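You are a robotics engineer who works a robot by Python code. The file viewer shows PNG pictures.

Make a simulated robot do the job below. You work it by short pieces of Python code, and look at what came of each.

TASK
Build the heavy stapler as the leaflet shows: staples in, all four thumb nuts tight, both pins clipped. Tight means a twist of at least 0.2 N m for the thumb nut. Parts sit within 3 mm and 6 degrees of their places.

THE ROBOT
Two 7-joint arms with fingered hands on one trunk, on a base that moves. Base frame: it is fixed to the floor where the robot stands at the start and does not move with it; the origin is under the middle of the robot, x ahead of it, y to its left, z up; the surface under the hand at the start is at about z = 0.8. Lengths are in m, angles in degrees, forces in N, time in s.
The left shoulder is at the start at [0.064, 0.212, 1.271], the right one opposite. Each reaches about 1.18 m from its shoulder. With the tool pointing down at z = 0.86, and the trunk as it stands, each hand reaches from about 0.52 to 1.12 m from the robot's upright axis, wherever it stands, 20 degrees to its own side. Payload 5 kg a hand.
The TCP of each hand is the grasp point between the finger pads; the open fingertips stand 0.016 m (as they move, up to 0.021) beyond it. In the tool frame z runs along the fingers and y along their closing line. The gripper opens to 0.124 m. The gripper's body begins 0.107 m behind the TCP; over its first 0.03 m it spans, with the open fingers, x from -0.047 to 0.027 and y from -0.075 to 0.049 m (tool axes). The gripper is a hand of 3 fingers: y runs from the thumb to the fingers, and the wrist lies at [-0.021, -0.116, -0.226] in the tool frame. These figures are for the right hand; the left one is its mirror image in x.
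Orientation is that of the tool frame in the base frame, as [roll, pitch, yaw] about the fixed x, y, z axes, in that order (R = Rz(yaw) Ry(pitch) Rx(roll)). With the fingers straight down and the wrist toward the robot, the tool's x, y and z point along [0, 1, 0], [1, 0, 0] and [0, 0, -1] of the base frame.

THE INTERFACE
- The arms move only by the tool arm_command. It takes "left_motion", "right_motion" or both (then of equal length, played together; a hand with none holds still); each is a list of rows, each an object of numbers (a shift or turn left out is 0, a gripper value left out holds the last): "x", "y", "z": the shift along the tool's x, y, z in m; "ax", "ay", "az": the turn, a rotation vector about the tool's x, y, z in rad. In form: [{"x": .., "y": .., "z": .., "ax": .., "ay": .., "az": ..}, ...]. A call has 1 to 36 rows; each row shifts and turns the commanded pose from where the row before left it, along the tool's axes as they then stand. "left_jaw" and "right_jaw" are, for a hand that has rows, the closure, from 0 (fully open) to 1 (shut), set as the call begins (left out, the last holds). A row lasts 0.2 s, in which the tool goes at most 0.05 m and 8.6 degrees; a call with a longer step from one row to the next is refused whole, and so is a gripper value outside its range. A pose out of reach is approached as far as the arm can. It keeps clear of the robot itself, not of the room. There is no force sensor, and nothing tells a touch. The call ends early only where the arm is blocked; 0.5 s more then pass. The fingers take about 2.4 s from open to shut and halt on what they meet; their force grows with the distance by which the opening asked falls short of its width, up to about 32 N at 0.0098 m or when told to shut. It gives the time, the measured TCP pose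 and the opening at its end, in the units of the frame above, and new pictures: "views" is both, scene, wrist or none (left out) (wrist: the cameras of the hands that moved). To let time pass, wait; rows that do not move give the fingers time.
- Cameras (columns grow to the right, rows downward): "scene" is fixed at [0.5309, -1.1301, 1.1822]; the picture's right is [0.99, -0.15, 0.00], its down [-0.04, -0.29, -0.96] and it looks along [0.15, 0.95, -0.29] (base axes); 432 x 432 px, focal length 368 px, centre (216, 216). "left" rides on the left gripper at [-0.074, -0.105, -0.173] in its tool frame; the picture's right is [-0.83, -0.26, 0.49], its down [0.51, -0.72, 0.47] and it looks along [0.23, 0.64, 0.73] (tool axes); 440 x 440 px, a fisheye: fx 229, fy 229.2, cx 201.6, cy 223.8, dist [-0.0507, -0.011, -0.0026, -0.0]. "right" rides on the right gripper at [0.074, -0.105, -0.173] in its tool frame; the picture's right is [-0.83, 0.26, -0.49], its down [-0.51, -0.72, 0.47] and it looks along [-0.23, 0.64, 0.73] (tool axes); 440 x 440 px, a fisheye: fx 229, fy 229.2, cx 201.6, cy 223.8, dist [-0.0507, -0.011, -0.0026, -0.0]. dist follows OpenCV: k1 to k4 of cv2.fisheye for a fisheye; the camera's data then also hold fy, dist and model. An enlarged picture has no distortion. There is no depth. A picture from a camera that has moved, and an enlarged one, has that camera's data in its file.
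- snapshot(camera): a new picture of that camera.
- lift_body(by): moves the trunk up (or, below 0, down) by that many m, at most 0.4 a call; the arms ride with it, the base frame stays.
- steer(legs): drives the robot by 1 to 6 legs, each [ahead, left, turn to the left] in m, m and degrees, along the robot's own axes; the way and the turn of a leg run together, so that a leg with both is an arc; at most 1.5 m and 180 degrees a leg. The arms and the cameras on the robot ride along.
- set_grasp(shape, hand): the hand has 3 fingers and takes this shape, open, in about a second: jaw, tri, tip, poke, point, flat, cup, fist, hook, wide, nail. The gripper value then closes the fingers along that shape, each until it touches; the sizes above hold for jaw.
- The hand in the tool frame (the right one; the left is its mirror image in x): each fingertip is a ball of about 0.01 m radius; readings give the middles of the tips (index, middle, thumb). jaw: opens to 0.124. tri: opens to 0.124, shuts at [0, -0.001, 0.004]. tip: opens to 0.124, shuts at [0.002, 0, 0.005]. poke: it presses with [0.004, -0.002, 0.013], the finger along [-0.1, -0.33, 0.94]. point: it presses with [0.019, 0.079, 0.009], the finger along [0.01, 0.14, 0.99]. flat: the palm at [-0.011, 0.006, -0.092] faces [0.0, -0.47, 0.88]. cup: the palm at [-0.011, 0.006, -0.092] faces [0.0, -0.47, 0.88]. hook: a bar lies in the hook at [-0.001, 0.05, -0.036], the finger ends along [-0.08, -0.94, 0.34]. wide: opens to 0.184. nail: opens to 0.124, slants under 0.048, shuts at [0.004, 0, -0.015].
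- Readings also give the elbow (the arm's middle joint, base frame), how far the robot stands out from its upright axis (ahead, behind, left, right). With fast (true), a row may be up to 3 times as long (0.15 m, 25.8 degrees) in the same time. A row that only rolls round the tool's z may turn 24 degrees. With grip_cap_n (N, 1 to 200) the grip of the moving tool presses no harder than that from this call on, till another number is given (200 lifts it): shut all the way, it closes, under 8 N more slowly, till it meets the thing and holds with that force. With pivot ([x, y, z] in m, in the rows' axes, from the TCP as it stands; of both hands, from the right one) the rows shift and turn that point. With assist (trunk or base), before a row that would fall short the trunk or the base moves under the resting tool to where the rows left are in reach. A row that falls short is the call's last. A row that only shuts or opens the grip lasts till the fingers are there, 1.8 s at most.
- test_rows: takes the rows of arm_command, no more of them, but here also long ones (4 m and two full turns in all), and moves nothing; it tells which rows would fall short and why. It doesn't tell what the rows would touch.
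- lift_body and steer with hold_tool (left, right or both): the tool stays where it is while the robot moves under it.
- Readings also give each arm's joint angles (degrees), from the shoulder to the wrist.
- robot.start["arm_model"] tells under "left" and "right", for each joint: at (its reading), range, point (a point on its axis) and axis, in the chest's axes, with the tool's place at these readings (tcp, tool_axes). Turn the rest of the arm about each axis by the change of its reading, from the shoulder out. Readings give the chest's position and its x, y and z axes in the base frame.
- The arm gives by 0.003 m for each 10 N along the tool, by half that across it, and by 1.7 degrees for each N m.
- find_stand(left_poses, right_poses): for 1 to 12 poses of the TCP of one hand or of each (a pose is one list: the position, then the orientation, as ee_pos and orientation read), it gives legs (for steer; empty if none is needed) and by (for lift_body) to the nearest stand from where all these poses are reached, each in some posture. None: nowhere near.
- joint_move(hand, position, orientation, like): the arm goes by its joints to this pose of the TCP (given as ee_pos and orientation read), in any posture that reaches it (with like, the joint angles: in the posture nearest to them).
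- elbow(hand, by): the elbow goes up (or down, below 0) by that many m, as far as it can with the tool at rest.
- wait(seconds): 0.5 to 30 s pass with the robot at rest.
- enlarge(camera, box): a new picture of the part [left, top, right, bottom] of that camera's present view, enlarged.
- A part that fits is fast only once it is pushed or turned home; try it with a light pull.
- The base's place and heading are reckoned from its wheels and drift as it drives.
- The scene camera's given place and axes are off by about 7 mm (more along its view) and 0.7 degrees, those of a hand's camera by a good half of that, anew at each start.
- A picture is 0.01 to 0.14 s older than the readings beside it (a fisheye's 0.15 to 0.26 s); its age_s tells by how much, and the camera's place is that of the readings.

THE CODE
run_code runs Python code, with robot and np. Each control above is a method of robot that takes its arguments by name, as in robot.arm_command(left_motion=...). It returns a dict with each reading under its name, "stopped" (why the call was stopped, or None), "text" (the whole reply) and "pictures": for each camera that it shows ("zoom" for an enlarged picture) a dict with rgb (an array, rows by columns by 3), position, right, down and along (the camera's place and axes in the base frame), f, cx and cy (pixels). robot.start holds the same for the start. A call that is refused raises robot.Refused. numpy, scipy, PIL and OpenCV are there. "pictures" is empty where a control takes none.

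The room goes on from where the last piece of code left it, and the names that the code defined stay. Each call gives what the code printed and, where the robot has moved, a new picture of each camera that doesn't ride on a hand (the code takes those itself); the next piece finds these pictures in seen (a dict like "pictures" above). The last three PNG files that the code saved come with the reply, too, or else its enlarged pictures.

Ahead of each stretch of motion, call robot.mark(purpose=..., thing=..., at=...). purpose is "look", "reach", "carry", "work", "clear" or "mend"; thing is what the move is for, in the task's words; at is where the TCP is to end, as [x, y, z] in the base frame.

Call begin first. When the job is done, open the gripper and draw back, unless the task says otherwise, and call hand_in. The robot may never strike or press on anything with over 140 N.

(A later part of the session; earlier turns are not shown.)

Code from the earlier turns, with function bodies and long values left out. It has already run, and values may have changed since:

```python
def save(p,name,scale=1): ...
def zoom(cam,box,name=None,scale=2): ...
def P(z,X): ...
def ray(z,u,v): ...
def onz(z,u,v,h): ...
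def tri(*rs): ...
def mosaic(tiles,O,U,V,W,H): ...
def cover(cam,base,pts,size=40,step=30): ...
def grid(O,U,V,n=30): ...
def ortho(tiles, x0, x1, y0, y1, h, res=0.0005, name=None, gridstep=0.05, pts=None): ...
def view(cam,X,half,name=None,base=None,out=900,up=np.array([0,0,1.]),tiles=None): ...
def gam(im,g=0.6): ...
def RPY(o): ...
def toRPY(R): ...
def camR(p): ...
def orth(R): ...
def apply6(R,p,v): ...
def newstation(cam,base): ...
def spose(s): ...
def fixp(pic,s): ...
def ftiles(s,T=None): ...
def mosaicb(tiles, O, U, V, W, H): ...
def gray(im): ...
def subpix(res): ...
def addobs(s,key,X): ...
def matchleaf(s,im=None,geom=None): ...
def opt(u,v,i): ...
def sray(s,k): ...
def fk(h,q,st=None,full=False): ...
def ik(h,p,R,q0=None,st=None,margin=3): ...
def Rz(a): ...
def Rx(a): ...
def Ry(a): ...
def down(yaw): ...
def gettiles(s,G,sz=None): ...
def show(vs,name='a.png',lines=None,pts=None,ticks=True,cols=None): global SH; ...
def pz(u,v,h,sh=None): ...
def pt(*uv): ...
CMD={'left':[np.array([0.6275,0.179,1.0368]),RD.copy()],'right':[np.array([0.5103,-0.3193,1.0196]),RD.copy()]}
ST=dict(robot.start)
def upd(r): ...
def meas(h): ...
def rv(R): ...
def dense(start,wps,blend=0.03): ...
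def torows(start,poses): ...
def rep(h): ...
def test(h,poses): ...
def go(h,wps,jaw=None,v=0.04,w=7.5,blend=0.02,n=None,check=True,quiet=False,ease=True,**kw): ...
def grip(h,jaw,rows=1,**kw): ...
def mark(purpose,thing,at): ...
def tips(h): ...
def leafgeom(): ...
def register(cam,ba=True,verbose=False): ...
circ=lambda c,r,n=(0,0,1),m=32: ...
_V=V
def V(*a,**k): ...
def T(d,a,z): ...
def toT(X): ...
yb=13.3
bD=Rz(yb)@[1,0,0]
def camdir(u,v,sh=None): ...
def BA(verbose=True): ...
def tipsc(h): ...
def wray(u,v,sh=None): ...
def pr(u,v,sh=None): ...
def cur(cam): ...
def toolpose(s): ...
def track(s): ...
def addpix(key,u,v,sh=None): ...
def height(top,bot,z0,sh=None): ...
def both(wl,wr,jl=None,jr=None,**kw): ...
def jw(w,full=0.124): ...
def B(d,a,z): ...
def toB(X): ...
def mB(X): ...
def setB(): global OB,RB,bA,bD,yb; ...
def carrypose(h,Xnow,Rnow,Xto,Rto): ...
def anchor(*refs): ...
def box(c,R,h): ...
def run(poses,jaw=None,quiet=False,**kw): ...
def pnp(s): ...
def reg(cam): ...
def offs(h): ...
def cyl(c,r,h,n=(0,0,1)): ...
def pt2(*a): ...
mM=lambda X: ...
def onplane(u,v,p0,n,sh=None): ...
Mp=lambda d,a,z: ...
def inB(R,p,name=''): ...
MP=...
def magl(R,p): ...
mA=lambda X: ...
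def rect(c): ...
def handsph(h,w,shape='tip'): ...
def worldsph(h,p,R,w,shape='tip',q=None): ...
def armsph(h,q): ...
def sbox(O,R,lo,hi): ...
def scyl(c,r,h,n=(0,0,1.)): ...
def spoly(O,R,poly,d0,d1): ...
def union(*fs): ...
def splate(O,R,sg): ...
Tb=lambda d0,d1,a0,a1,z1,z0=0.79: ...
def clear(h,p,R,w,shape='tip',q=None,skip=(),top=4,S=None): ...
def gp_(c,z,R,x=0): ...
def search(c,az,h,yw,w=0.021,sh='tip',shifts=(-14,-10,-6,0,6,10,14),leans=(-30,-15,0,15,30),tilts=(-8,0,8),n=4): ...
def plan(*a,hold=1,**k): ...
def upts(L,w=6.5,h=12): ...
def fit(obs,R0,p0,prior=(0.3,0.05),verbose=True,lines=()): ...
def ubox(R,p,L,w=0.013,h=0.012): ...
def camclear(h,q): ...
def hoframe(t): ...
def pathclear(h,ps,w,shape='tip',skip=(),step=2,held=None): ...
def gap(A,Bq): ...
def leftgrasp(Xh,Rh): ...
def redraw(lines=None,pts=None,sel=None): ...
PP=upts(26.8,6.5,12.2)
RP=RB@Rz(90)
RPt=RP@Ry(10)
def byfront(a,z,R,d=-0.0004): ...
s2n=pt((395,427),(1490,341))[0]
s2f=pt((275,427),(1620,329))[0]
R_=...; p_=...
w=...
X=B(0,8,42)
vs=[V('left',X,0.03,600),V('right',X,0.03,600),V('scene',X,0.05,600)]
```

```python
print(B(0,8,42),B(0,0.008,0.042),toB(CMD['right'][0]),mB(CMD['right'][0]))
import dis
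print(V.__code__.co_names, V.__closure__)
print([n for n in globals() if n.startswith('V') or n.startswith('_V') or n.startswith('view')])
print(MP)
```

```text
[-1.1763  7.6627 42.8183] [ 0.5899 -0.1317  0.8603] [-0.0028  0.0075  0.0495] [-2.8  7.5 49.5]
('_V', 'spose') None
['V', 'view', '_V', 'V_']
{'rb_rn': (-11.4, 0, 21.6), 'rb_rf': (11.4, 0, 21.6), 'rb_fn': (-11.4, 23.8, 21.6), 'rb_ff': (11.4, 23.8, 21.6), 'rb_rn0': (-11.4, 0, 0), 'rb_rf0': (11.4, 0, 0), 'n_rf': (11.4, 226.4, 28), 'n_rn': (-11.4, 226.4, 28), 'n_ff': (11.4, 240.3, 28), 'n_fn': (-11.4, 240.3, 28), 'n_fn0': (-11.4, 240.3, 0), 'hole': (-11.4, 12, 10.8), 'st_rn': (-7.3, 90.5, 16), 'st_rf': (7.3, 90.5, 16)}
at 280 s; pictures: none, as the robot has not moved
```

```python
def Bm(d,a,z): return B(d/1000,a/1000,z/1000)
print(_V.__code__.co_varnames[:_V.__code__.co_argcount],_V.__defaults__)
X=Bm(0,8,42)
vs=[V('left',X,0.03,600),V('right',X,0.03,600),V('scene',X,0.05,600)]
show(vs,'a.png')
```

```text
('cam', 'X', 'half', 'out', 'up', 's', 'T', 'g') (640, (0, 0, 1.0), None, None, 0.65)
at 280 s; pictures: a.png
```

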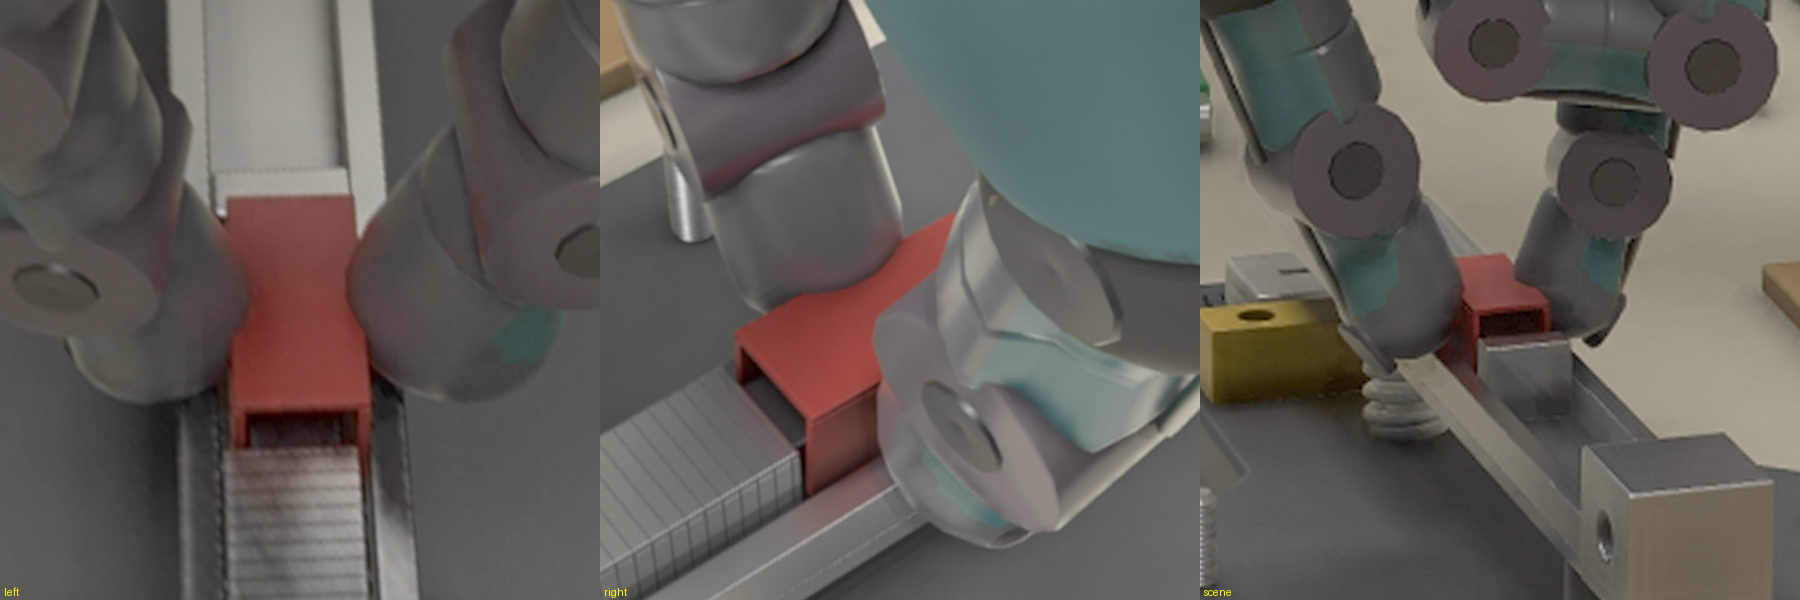

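```python
p,R=CMD['right']
mark('carry','red pusher',p+0.0007*bD)
go('right',[(p+0.0007*bD,None)],v=0.01)
p,R=CMD['right']
mark('clear','red pusher',p+[0,0,0.04])
grip('right',jw(0.026),grip_cap_n=12)
go('right',[(p+[0,0,0.04],None)],v=0.02)
vs=[V('left',X,0.03,600),V('right',X,0.03,600),V('scene',X,0.05,600)]
show(vs,'a.png')
```

```text
right t=280.6 cmd [ 0.5879 -0.1326  0.8677] meas-cmd mm [-0.1  0.  -1.8] deg [-0.2   0.12 -0.26] w 0.0031 q [48.0, 43.8, -41.2, 131.7, 21.8, -84.0, 47.0]
right t=282.3 cmd [ 0.5879 -0.1326  0.8677] meas-cmd mm [-0.1  0.  -1.8] deg [-0.2   0.12 -0.26] w 0.0266 q [48.0, 43.8, -41.2, 131.7, 21.8, -84.0, 47.0]
right t=283.5 cmd [ 0.5879 -0.1326  0.9077] meas-cmd mm [ 0.4 -0.5 -0.6] deg [-0.2   0.12 -0.26] w 0.026 q [51.1, 43.5, -39.3, 133.8, 25.4, -88.5, 46.6]
at 283 s; pictures: scene, a.png
```

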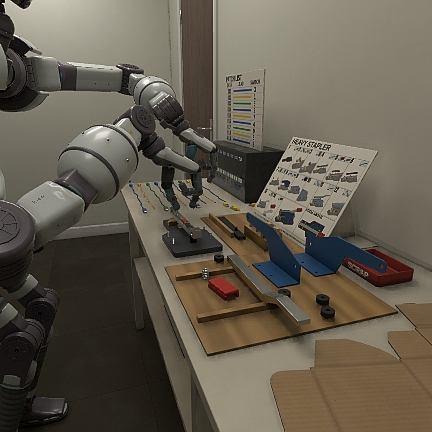

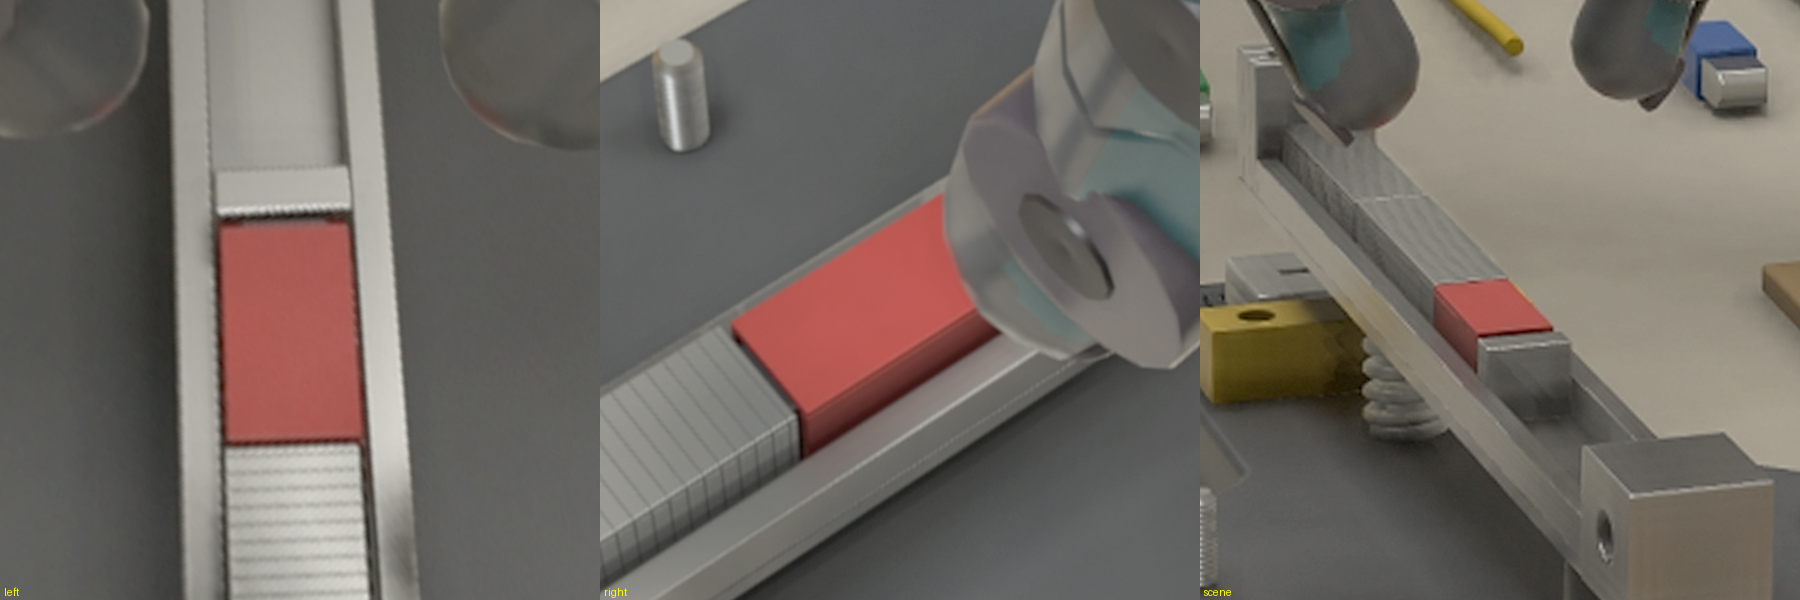

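```python
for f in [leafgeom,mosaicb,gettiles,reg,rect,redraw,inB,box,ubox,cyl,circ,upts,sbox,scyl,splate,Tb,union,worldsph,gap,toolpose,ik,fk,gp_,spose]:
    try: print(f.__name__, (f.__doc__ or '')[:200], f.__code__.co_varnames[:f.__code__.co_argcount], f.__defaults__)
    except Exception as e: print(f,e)
import os
print(os.getcwd(),sorted(os.listdir('.'))[:100])
```

```text
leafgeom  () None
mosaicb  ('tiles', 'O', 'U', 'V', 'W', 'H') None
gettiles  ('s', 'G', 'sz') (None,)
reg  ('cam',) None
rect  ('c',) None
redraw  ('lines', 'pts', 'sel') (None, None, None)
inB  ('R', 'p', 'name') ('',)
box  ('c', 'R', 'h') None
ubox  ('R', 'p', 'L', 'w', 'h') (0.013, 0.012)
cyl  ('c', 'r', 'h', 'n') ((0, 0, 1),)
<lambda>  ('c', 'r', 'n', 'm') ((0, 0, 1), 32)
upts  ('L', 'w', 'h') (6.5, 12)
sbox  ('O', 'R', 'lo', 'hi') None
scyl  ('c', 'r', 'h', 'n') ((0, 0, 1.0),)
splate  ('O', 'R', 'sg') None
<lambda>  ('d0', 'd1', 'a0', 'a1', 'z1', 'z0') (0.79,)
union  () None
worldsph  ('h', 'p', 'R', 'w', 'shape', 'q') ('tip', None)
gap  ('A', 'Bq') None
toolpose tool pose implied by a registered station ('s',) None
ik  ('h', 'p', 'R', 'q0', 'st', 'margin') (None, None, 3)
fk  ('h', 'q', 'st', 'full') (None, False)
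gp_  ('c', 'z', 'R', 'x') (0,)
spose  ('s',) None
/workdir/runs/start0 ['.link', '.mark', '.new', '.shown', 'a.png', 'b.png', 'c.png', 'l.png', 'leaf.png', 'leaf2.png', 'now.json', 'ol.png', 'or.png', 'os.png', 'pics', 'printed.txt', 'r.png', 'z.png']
at 283 s; pictures: none, as the robot has not moved
```

View /workdir/runs/start0/leaf.png

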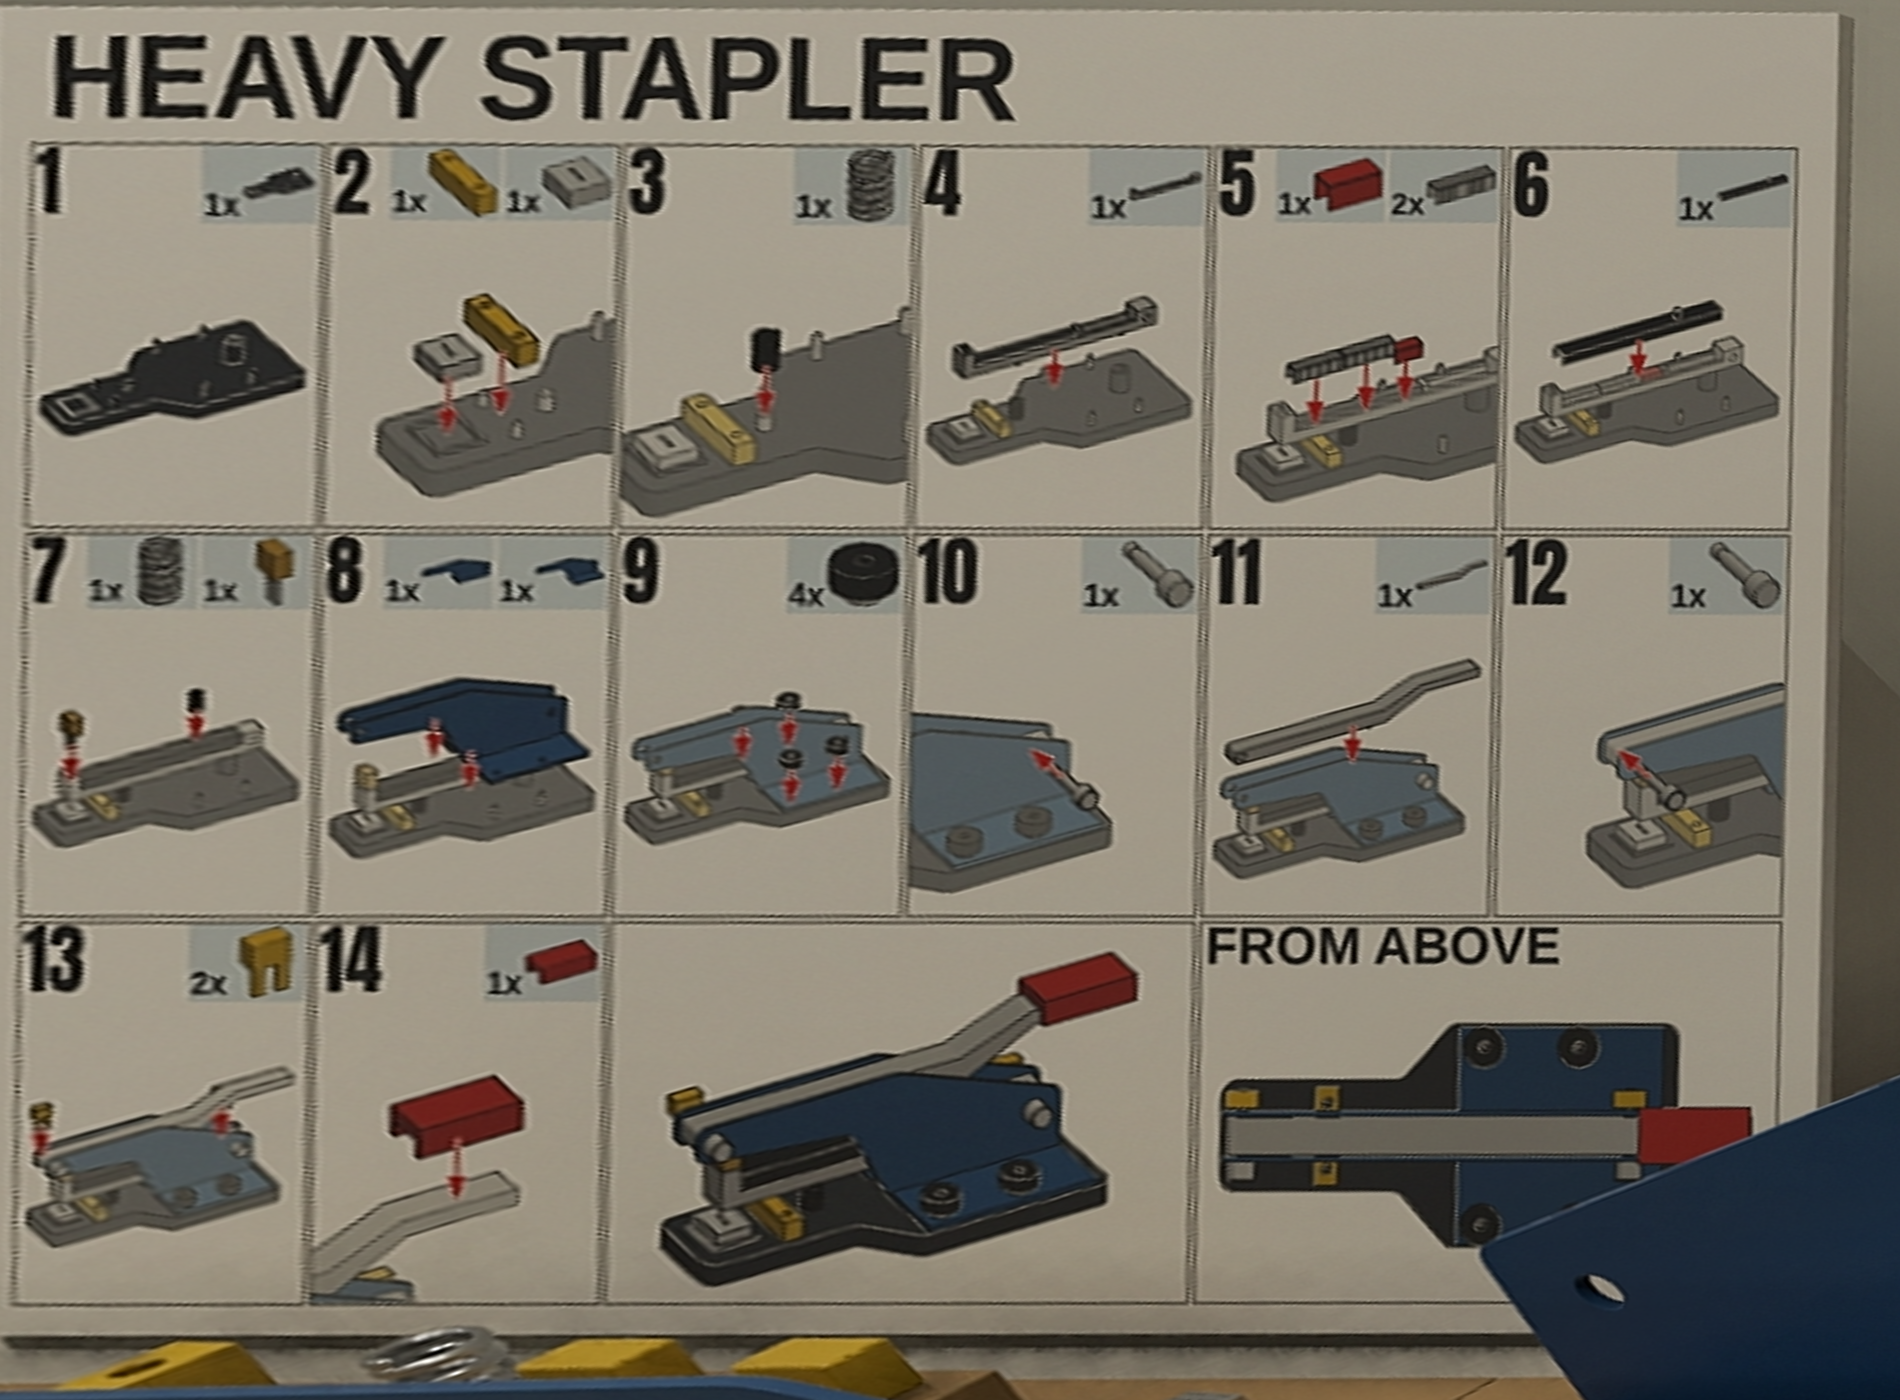

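View /workdir/runs/start0/leaf2.png

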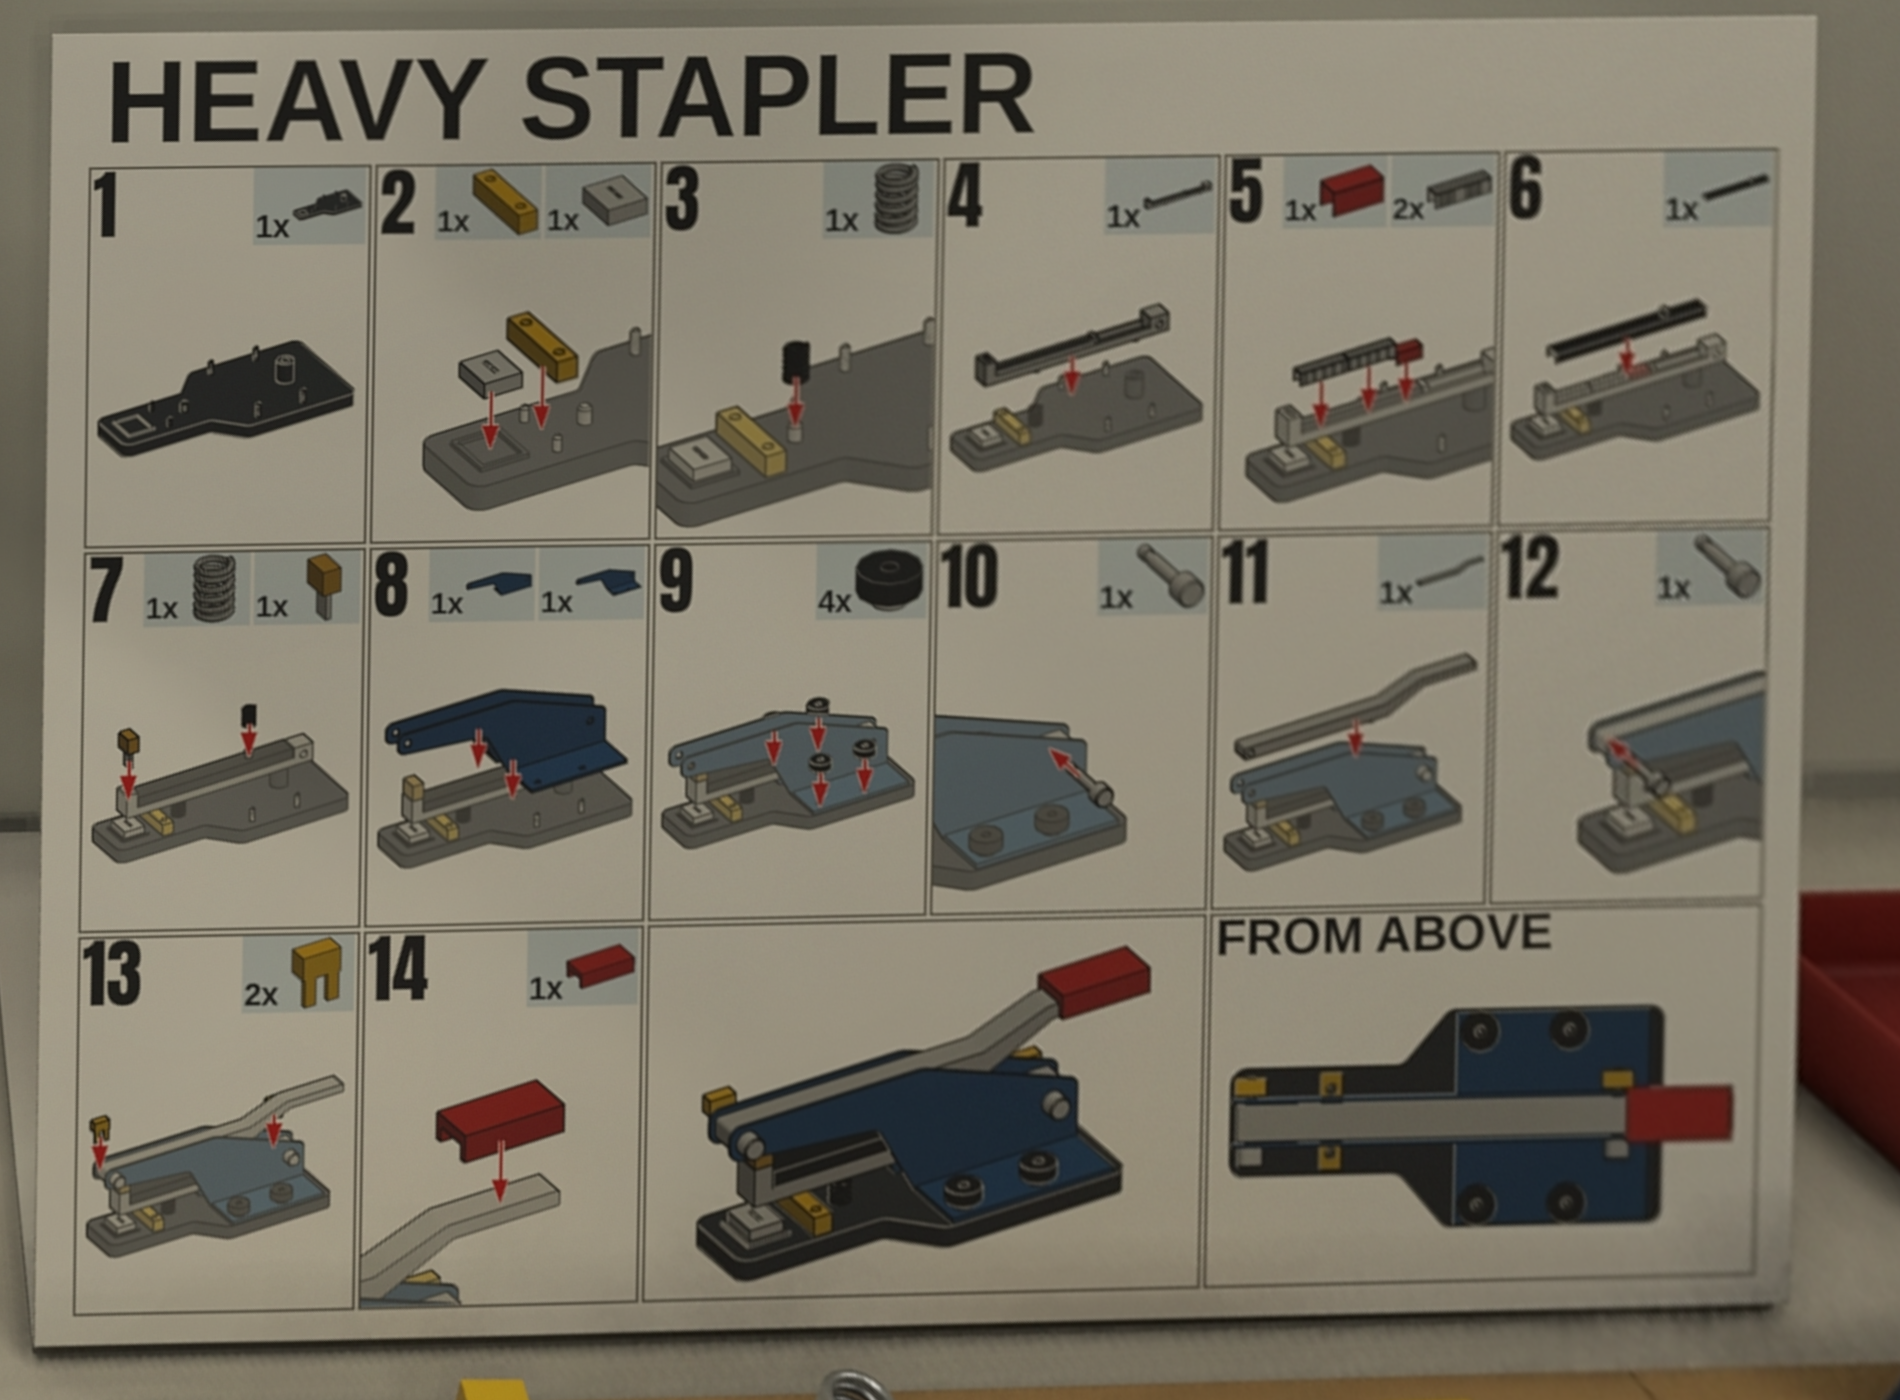

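```python
Xc=T(0.705,-0.213,0.815)
vs=[V('left',Xc,0.13,640),V('right',Xc,0.13,640),V('scene',Xc,0.07,640)]
show(vs,'a.png')
```

```text
at 283 s; pictures: a.png
```

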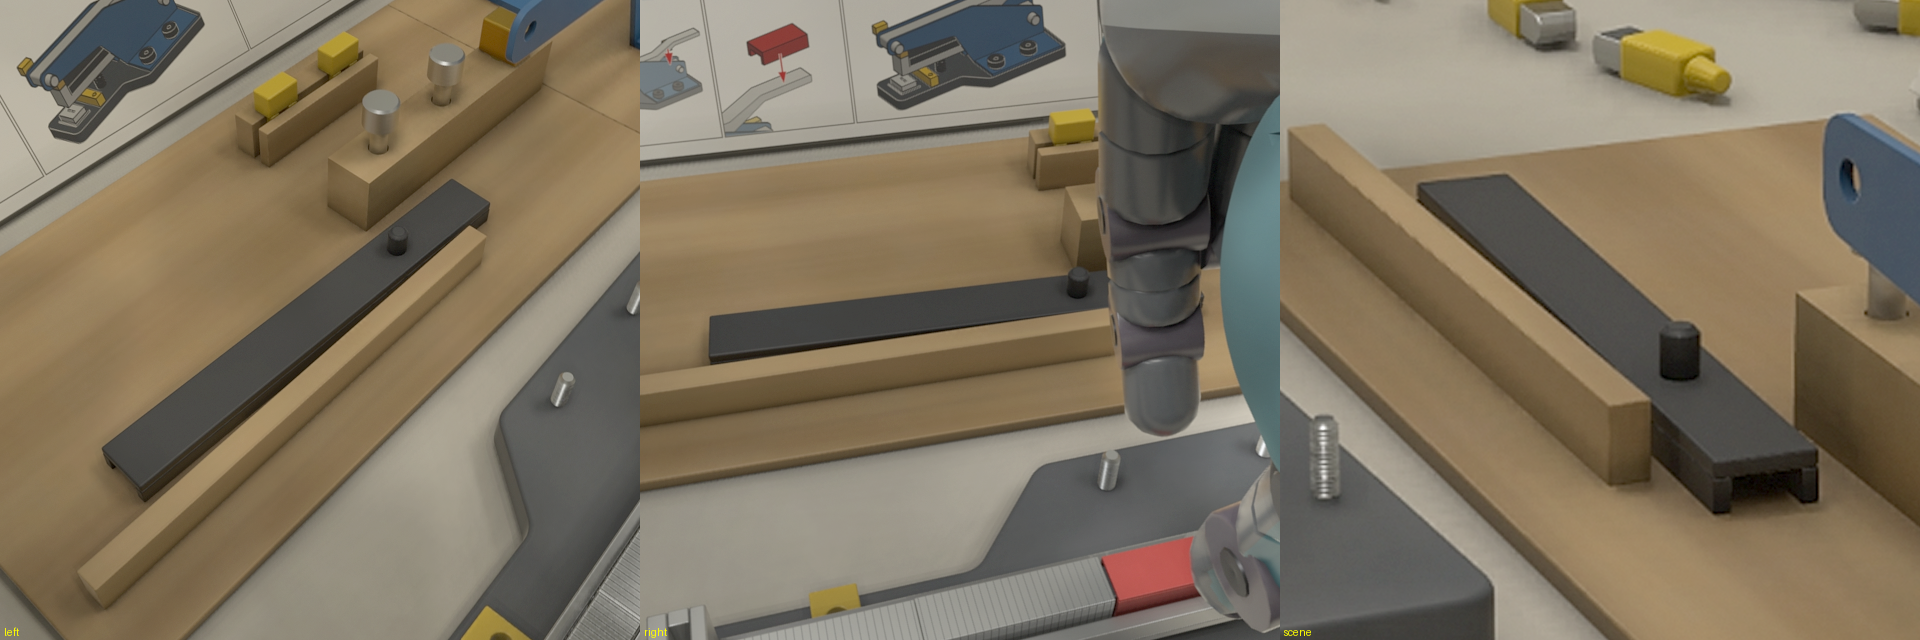

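```python
Xp=T(0.7044,-0.2623,0.823)
vs=[V('left',Xp,0.03,640),V('right',Xp,0.03,640),V('scene',Xp,0.03,640)]
show(vs,'a.png')
print(offs('left'),offs('right'))
```

```text
[-0.0013 -0.0023  0.0007] [ 0.0014 -0.0006 -0.0005]
at 283 s; pictures: a.png
```

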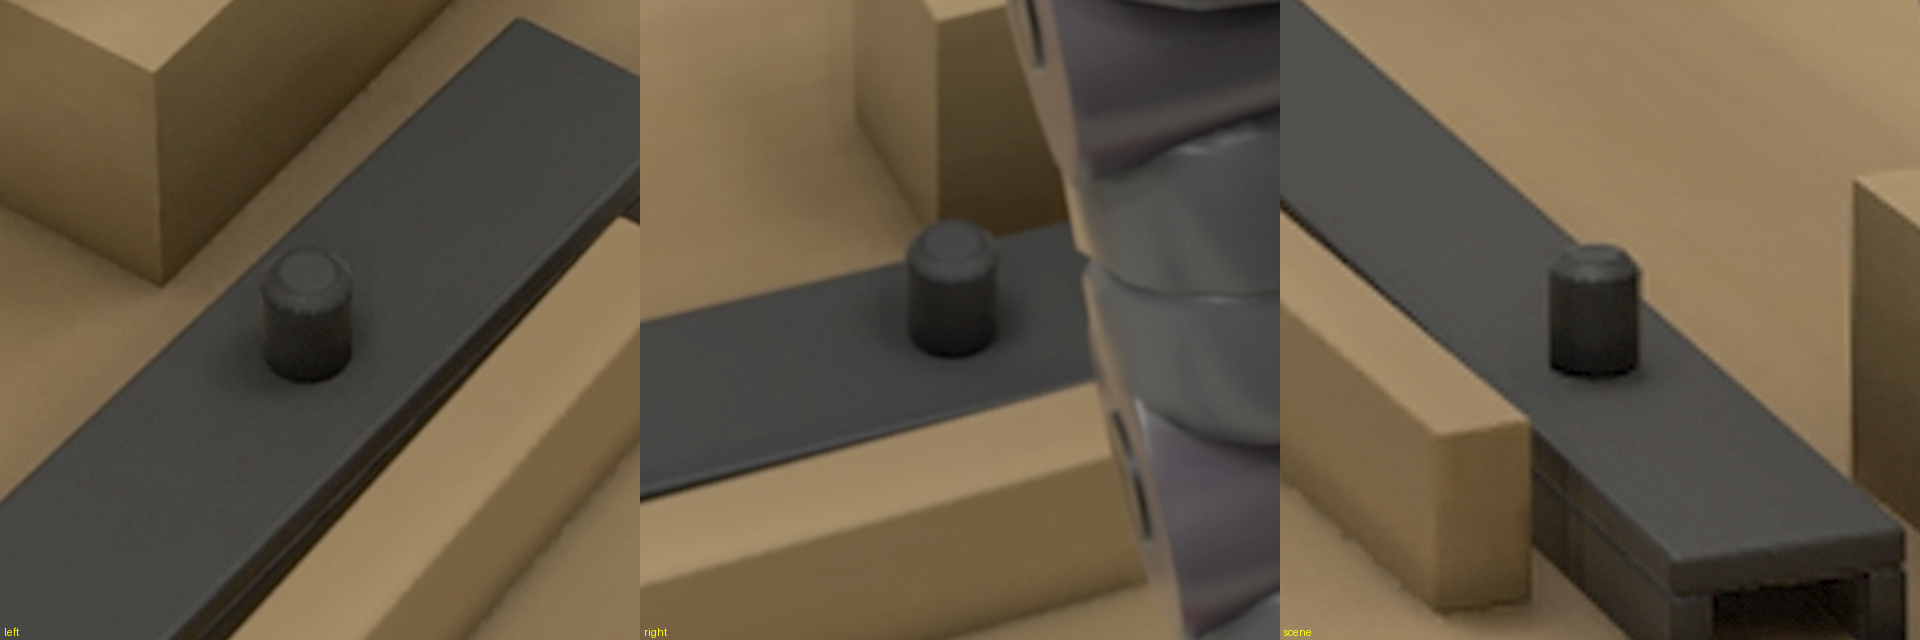

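```python
P=pt((307,271),(953,241),(1596,253)); print(toT(P))
P0=pt((309,345),(953,324),(1595,360)); print(toT(P0))
XN=T(0.708,-0.113,0.815); XR=T(0.702,-0.313,0.815)
vs=[V('left',XN,0.025,480),V('right',XN,0.025,480),V('scene',XN,0.025,480),V('left',XR,0.025,480),V('scene',XR,0.025,480)]
show(vs,'a.png',cols=3)
```

```text
[[ 0.7052 -0.2618  0.8303]
 [ 0.0008  0.0014  0.0012]]
[[ 0.7051 -0.2619  0.8199]
 [ 0.0007  0.0015  0.0014]]
Traceback (most recent call last):
  File "code115", line 4, in <module>
    vs=[V('left',XN,0.025,480),V('right',XN,0.025,480),V('scene',XN,0.025,480),V('left',XR,0.025,480),V('scene',XR,0.025,480)]
        ~^^^^^^^^^^^^^^^^^^^^^
  File "code17", line 6, in V
    v=_V(*a,**k);v['Rs']=spose(v['s'])[0];return v
  File "code12", line 31, in V
    if T is None: T=gettiles(s,grid(O,U_,V_,24))
                    ~~~~~~~~^^^^^^^^^^^^^^^^^^^^
  File "code12", line 12, in gettiles
    p=P(base,G); ok=(p[:,0]>2)&(p[:,0]<W-2)&(p[:,1]>2)&(p[:,1]<H-2)&(((G-base['position'])@base['along'])>0)
TypeError: 'tuple' object is not callable
at 283 s; pictures: none, as the robot has not moved
```

```python
import linecache,re
s=''.join(linecache.getlines('code3'))
exec(s[s.index('def P('):s.index('def ray(')])
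import types
FN={k:v for k,v in globals().items() if isinstance(v,types.FunctionType)}
def guard():
    for k,v in FN.items():
        if not isinstance(globals().get(k),types.FunctionType): print('RESTORED',k); globals()[k]=v
print(sorted(FN))
```

```text
['B', 'BA', 'Bm', 'Mp', 'P', 'RPY', 'Rx', 'Ry', 'Rz', 'T', 'Tb', 'V', '_V', '_cur', '_plan', '_run', 'addobs', 'addpix', 'anchor', 'apply6', 'approx_derivative', 'armsph', 'both', 'box', 'byfront', 'camR', 'camclear', 'camdir', 'carrypose', 'circ', 'clear', 'cover', 'cur', 'cyl', 'dense', 'down', 'f', 'fit', 'fixp', 'fk', 'ftiles', 'gam', 'gap', 'gettiles', 'go', 'gp_', 'gray', 'grid', 'grip', 'group_columns', 'handsph', 'height', 'hoframe', 'ik', 'inB', 'jw', 'leafgeom', 'least_squares', 'leftgrasp', 'mA', 'mB', 'mM', 'magl', 'mark', 'matchleaf', 'meas', 'mosaic', 'mosaicb', 'newstation', 'offs', 'onplane', 'onz', 'opt', 'orth', 'ortho', 'pathclear', 'plan', 'pnp', 'pr', 'pt', 'pt2', 'pz', 'ray', 'rect', 'redraw', 'reg', 'register', 'rep', 'run', 'rv', 'save', 'sbox', 'scyl', 'search', 'setB', 'show', 'splate', 'spoly', 'spose', 'sray', 'subpix', 'test', 'tips', 'tipsc', 'toB', 'toRPY', 'toT', 'toolpose', 'torows', 'track', 'tri', 'ubox', 'union', 'upd', 'upts', 'view', 'worldsph', 'wray', 'zoom']
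at 283 s; pictures: none, as the robot has not moved
```

```python
FN.pop('f',None)
XN=T(0.708,-0.113,0.815); XR=T(0.702,-0.313,0.815)
vs=[V('left',XN,0.025,480),V('right',XN,0.025,480),V('scene',XN,0.025,480),V('left',XR,0.025,480),V('scene',XR,0.025,480)]
show(vs,'a.png',cols=3)
```

```text
at 283 s; pictures: a.png
```

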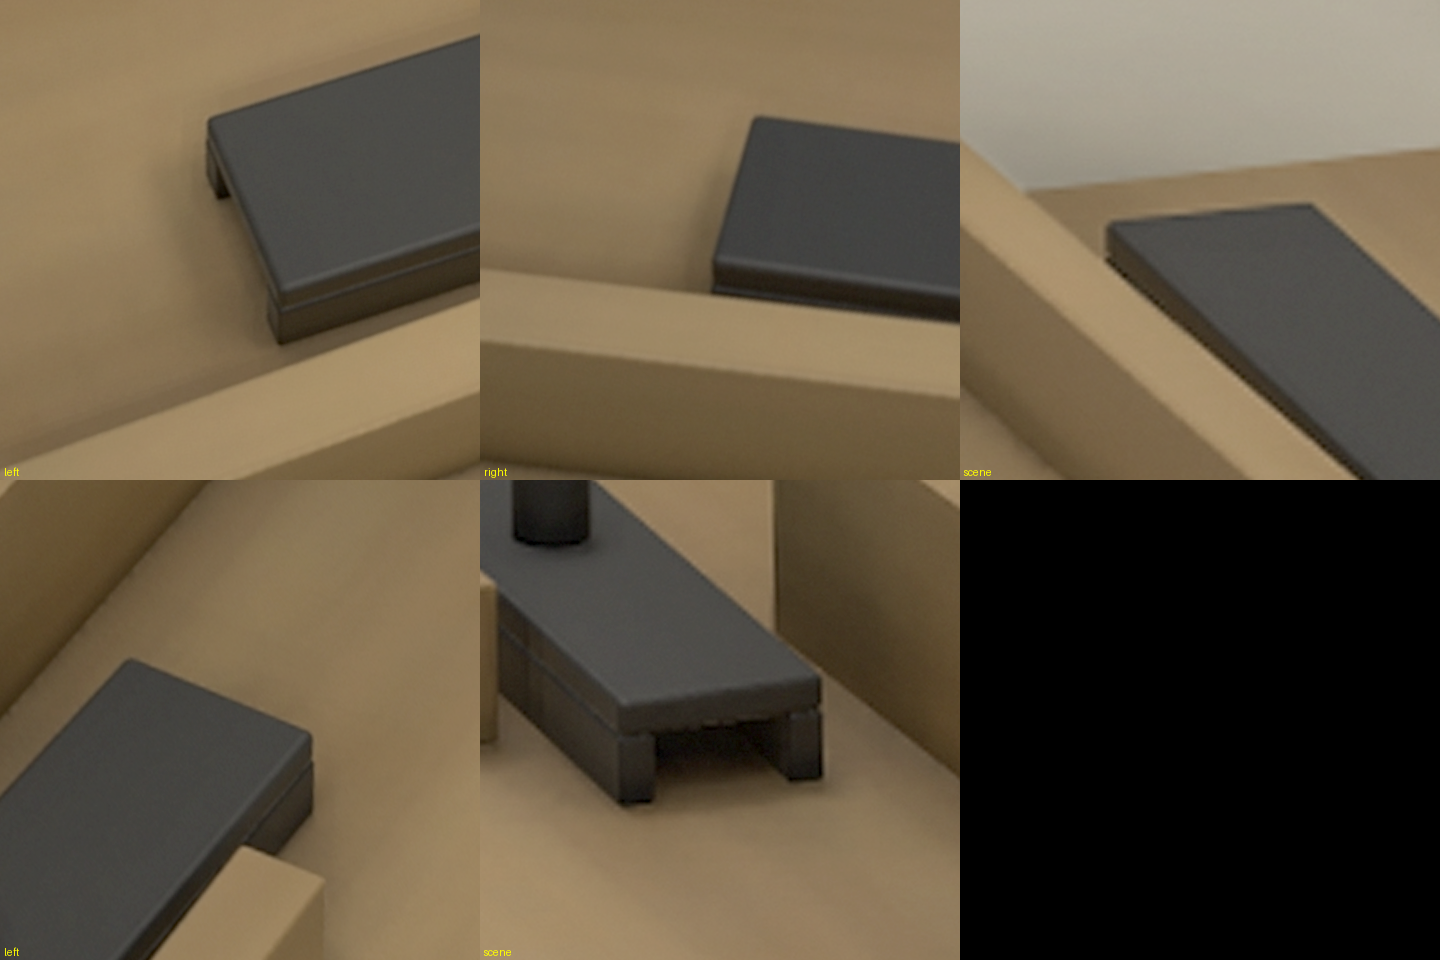

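```python
for c in ('left','right'):
    try: reg(c)
    except Exception as e: print(c,e)
c_nf=pt((208,119),(753,116),(1313,204)); c_nn=pt((281,294),(712,260),(1108,224))
c_rf=pt((128,658),(821,674)); c_rn=pt((312,734),(620,704)); c_rnb=pt((313,806),(621,805)); 
for n,x in dict(nf=c_nf,nn=c_nn,rf=c_rf,rn=c_rn,rnb=c_rnb).items(): print(n,toT(x[0]),x[1])
print(np.linalg.norm(c_nf[0]-c_rf[0]),np.linalg.norm(c_nn[0]-c_rn[0]),np.linalg.norm(c_nf[0]-c_nn[0]),np.linalg.norm(c_rf[0]-c_rn[0]))
```

```text
left leaf pts 114 true-cmd mm [-1.9 -2.4  1. ] deg [ 0.26 -0.2   0.21]
right leaf pts 101 true-cmd mm [ 1.1 -1.2 -2.9] deg [-0.05  0.07 -0.15]
nf [ 0.7198 -0.1146  0.8182] [0.0002, 0.0002, 0.0001]
nn [ 0.6975 -0.1139  0.8182] [0.0001, 0.0001, 0.0001]
rf [ 0.7136 -0.3128  0.8183] [0.0, 0.0]
rn [ 0.6912 -0.3122  0.8182] [0.0001, 0.0001]
rnb [ 0.6911 -0.3127  0.8072] [0.0002, 0.0002]
0.19821075161890134 0.19833755276913112 0.022351001962395516 0.0223959850702055
at 283 s; pictures: 2266_zoom.png, 2267_zoom.png, 2268_zoom.png
```

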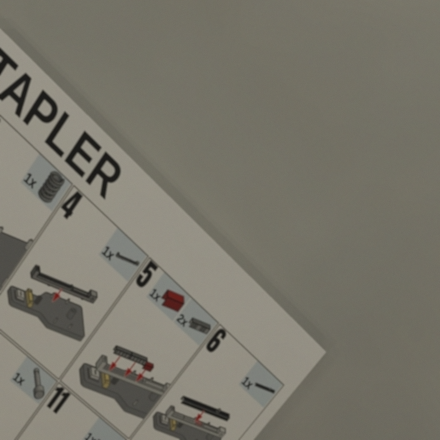

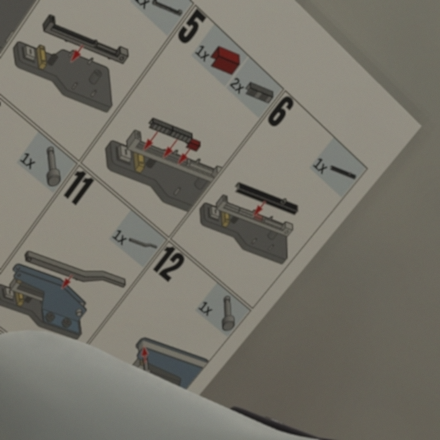

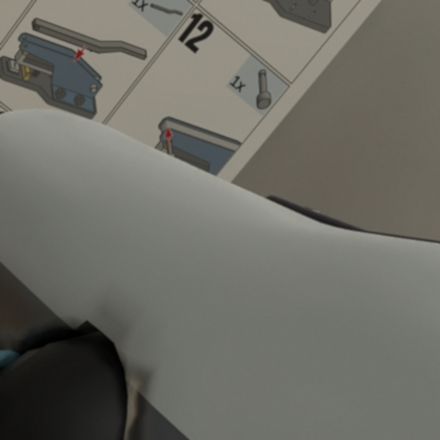

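```python
vs=[V('scene',T(0.700,-0.303,0.812),0.02,640,g=0.4),V('left',T(0.694,-0.293,0.812),0.025,640,g=0.4),V('scene',Bm(0,-50,35),0.035,640),V('left',Bm(0,-50,35),0.05,640),V('right',Bm(0,100,38),0.045,640),V('left',Bm(0,110,38),0.04,640)]
show(vs,'a.png',cols=3)
```

```text
at 283 s; pictures: a.png
```

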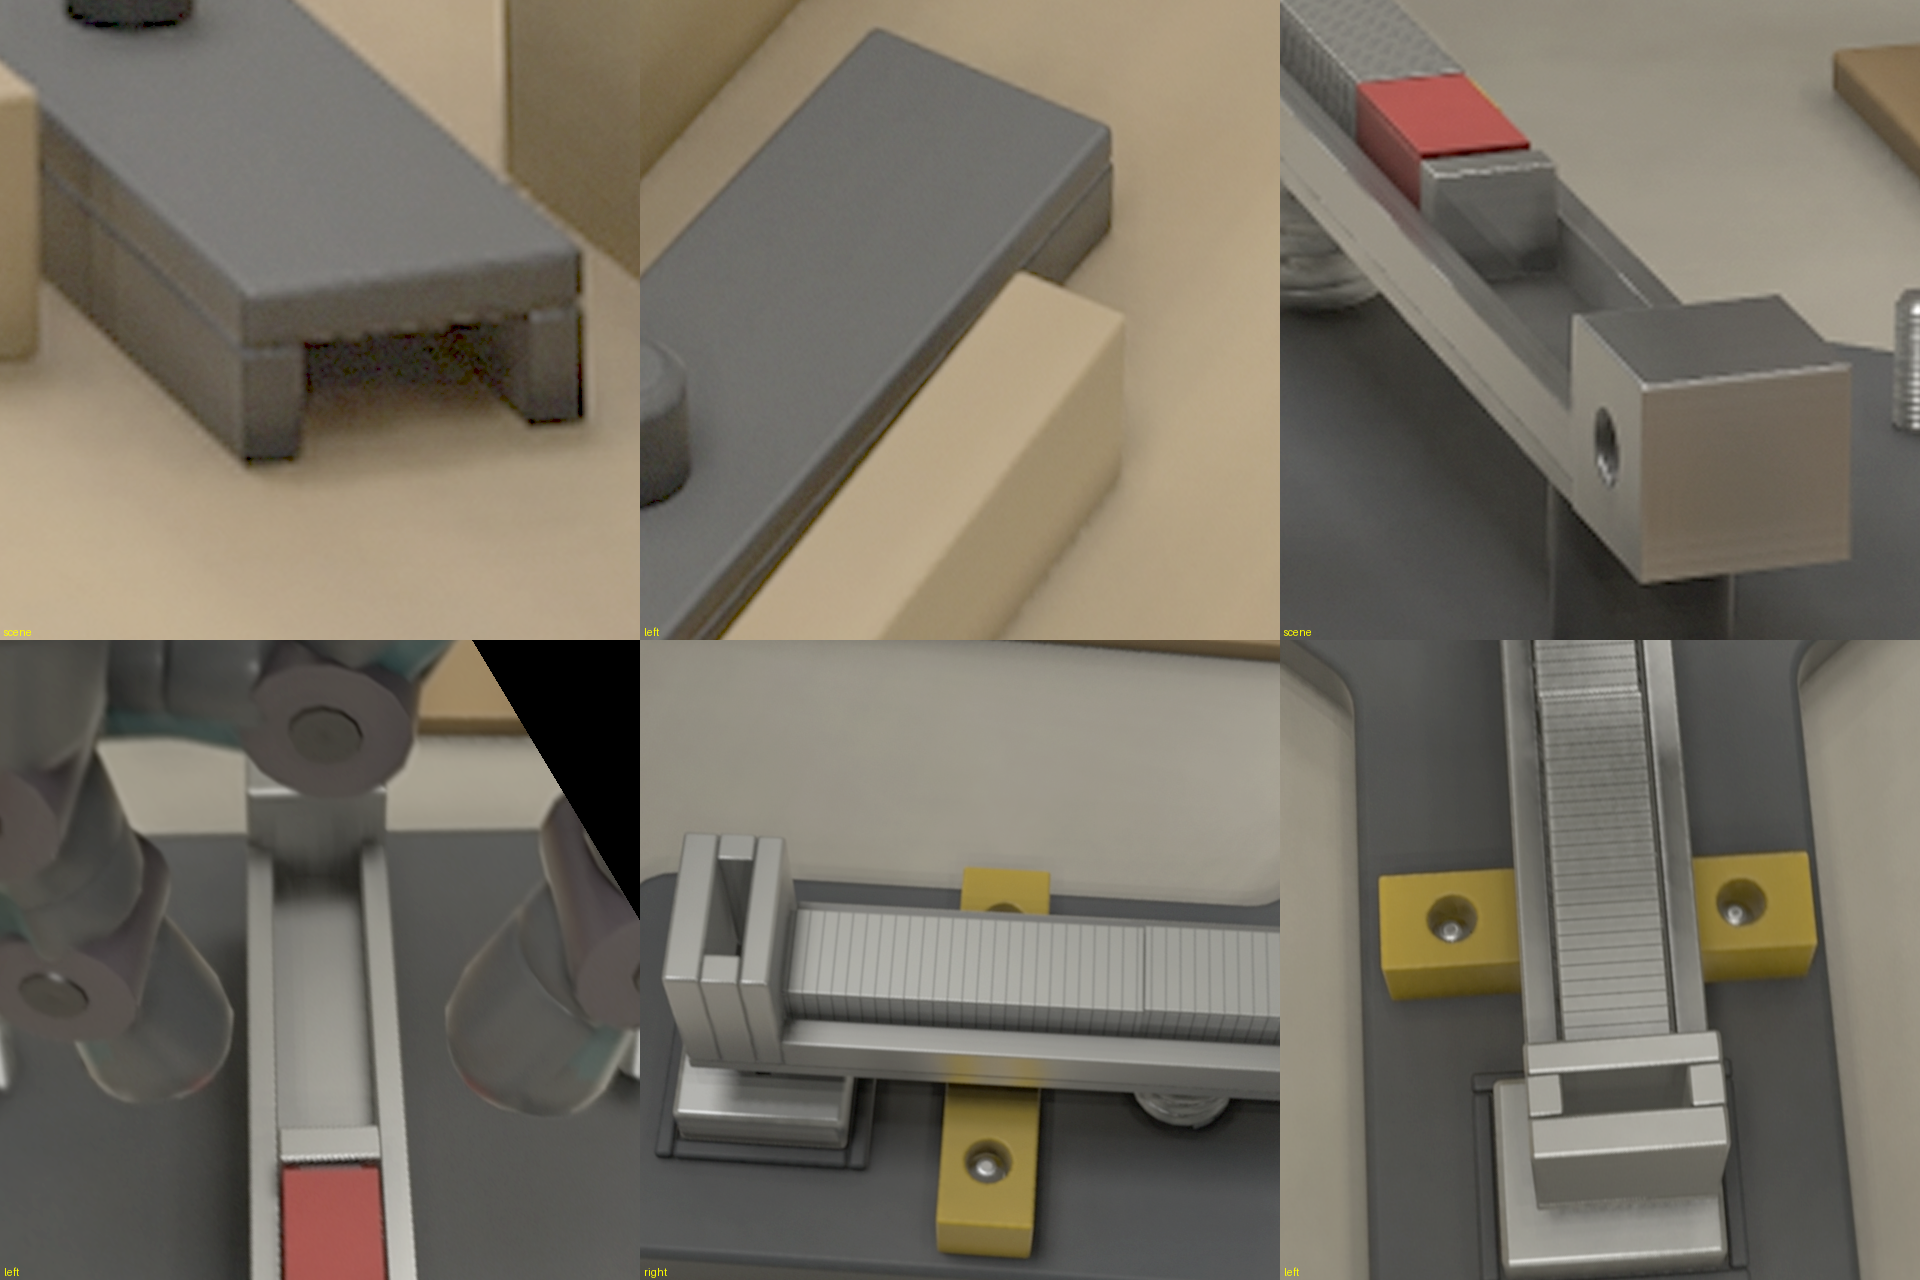

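```python
cN=(c_nf[0]+c_nn[0])/2; cR=(c_rf[0]+c_rn[0])/2
ca=(cN-cR);ca[2]=0;ca/=np.linalg.norm(ca); yc=np.degrees(np.arctan2(ca[1],ca[0]))-90
PEG=cR+0.0502*ca; PEG[2]=0.8182
print(yc,PEG,toT(PEG))
pegto=Bm(-0.7,-78.2+1.8+50.2,46)
for h,dy in (('left',-90),('right',90)):
    q=ST[h+'_joint angles']
    for nm,p,y in (('pick',PEG,yc),('place',pegto,yb)):
        q,e,a=ik(h,p,down(y+dy),q); print(h,nm,np.round(q),round(e,1),round(a,1),camclear(h,q),clear(h,p+[0,0,0.015],down(y+dy),0.02,q=q,skip=('cover','mag')))
print(robot.start['arm_model']['left'] if False else [j['range'] for j in robot.start['arm_model']['left']['joints']] if 'joints' in robot.start['arm_model']['left'] else robot.start['arm_model']['left'].keys())
```

```text
8.791177084443774 [ 0.7402 -0.1283  0.8182] [ 0.704  -0.2623  0.8182]
left pick [ 93.  21. -86.  80.  88. -50. -29.] 0.0 0.0 65 [(4.5, 'pin1'), (7.2, 'fence'), (13.0, 'boardL'), (14.6, 'pinholder')]
left place [ 90.  25. -83. 105.  66. -55.   2.] 0.0 0.0 79 [(47.0, 'base'), (63.3, 'table'), (105.3, 'boardL'), (121.4, 'fence')]
right pick [ 74.  34. -51.  80.  89. -80. -67.] 0.0 0.0 10 [(7.0, 'fence'), (11.5, 'plateA'), (12.3, 'pinholder'), (13.0, 'boardL')]
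right place [ 71.  51. -56. 106.  97. -75. -60.] 0.0 0.0 20 [(47.0, 'base'), (63.3, 'table'), (104.1, 'boardL'), (120.1, 'fence')]
dict_keys(['at', 'range', 'point', 'axis', 'slides', 'tcp', 'tool_axes'])
at 283 s; pictures: none, as the robot has not moved
```

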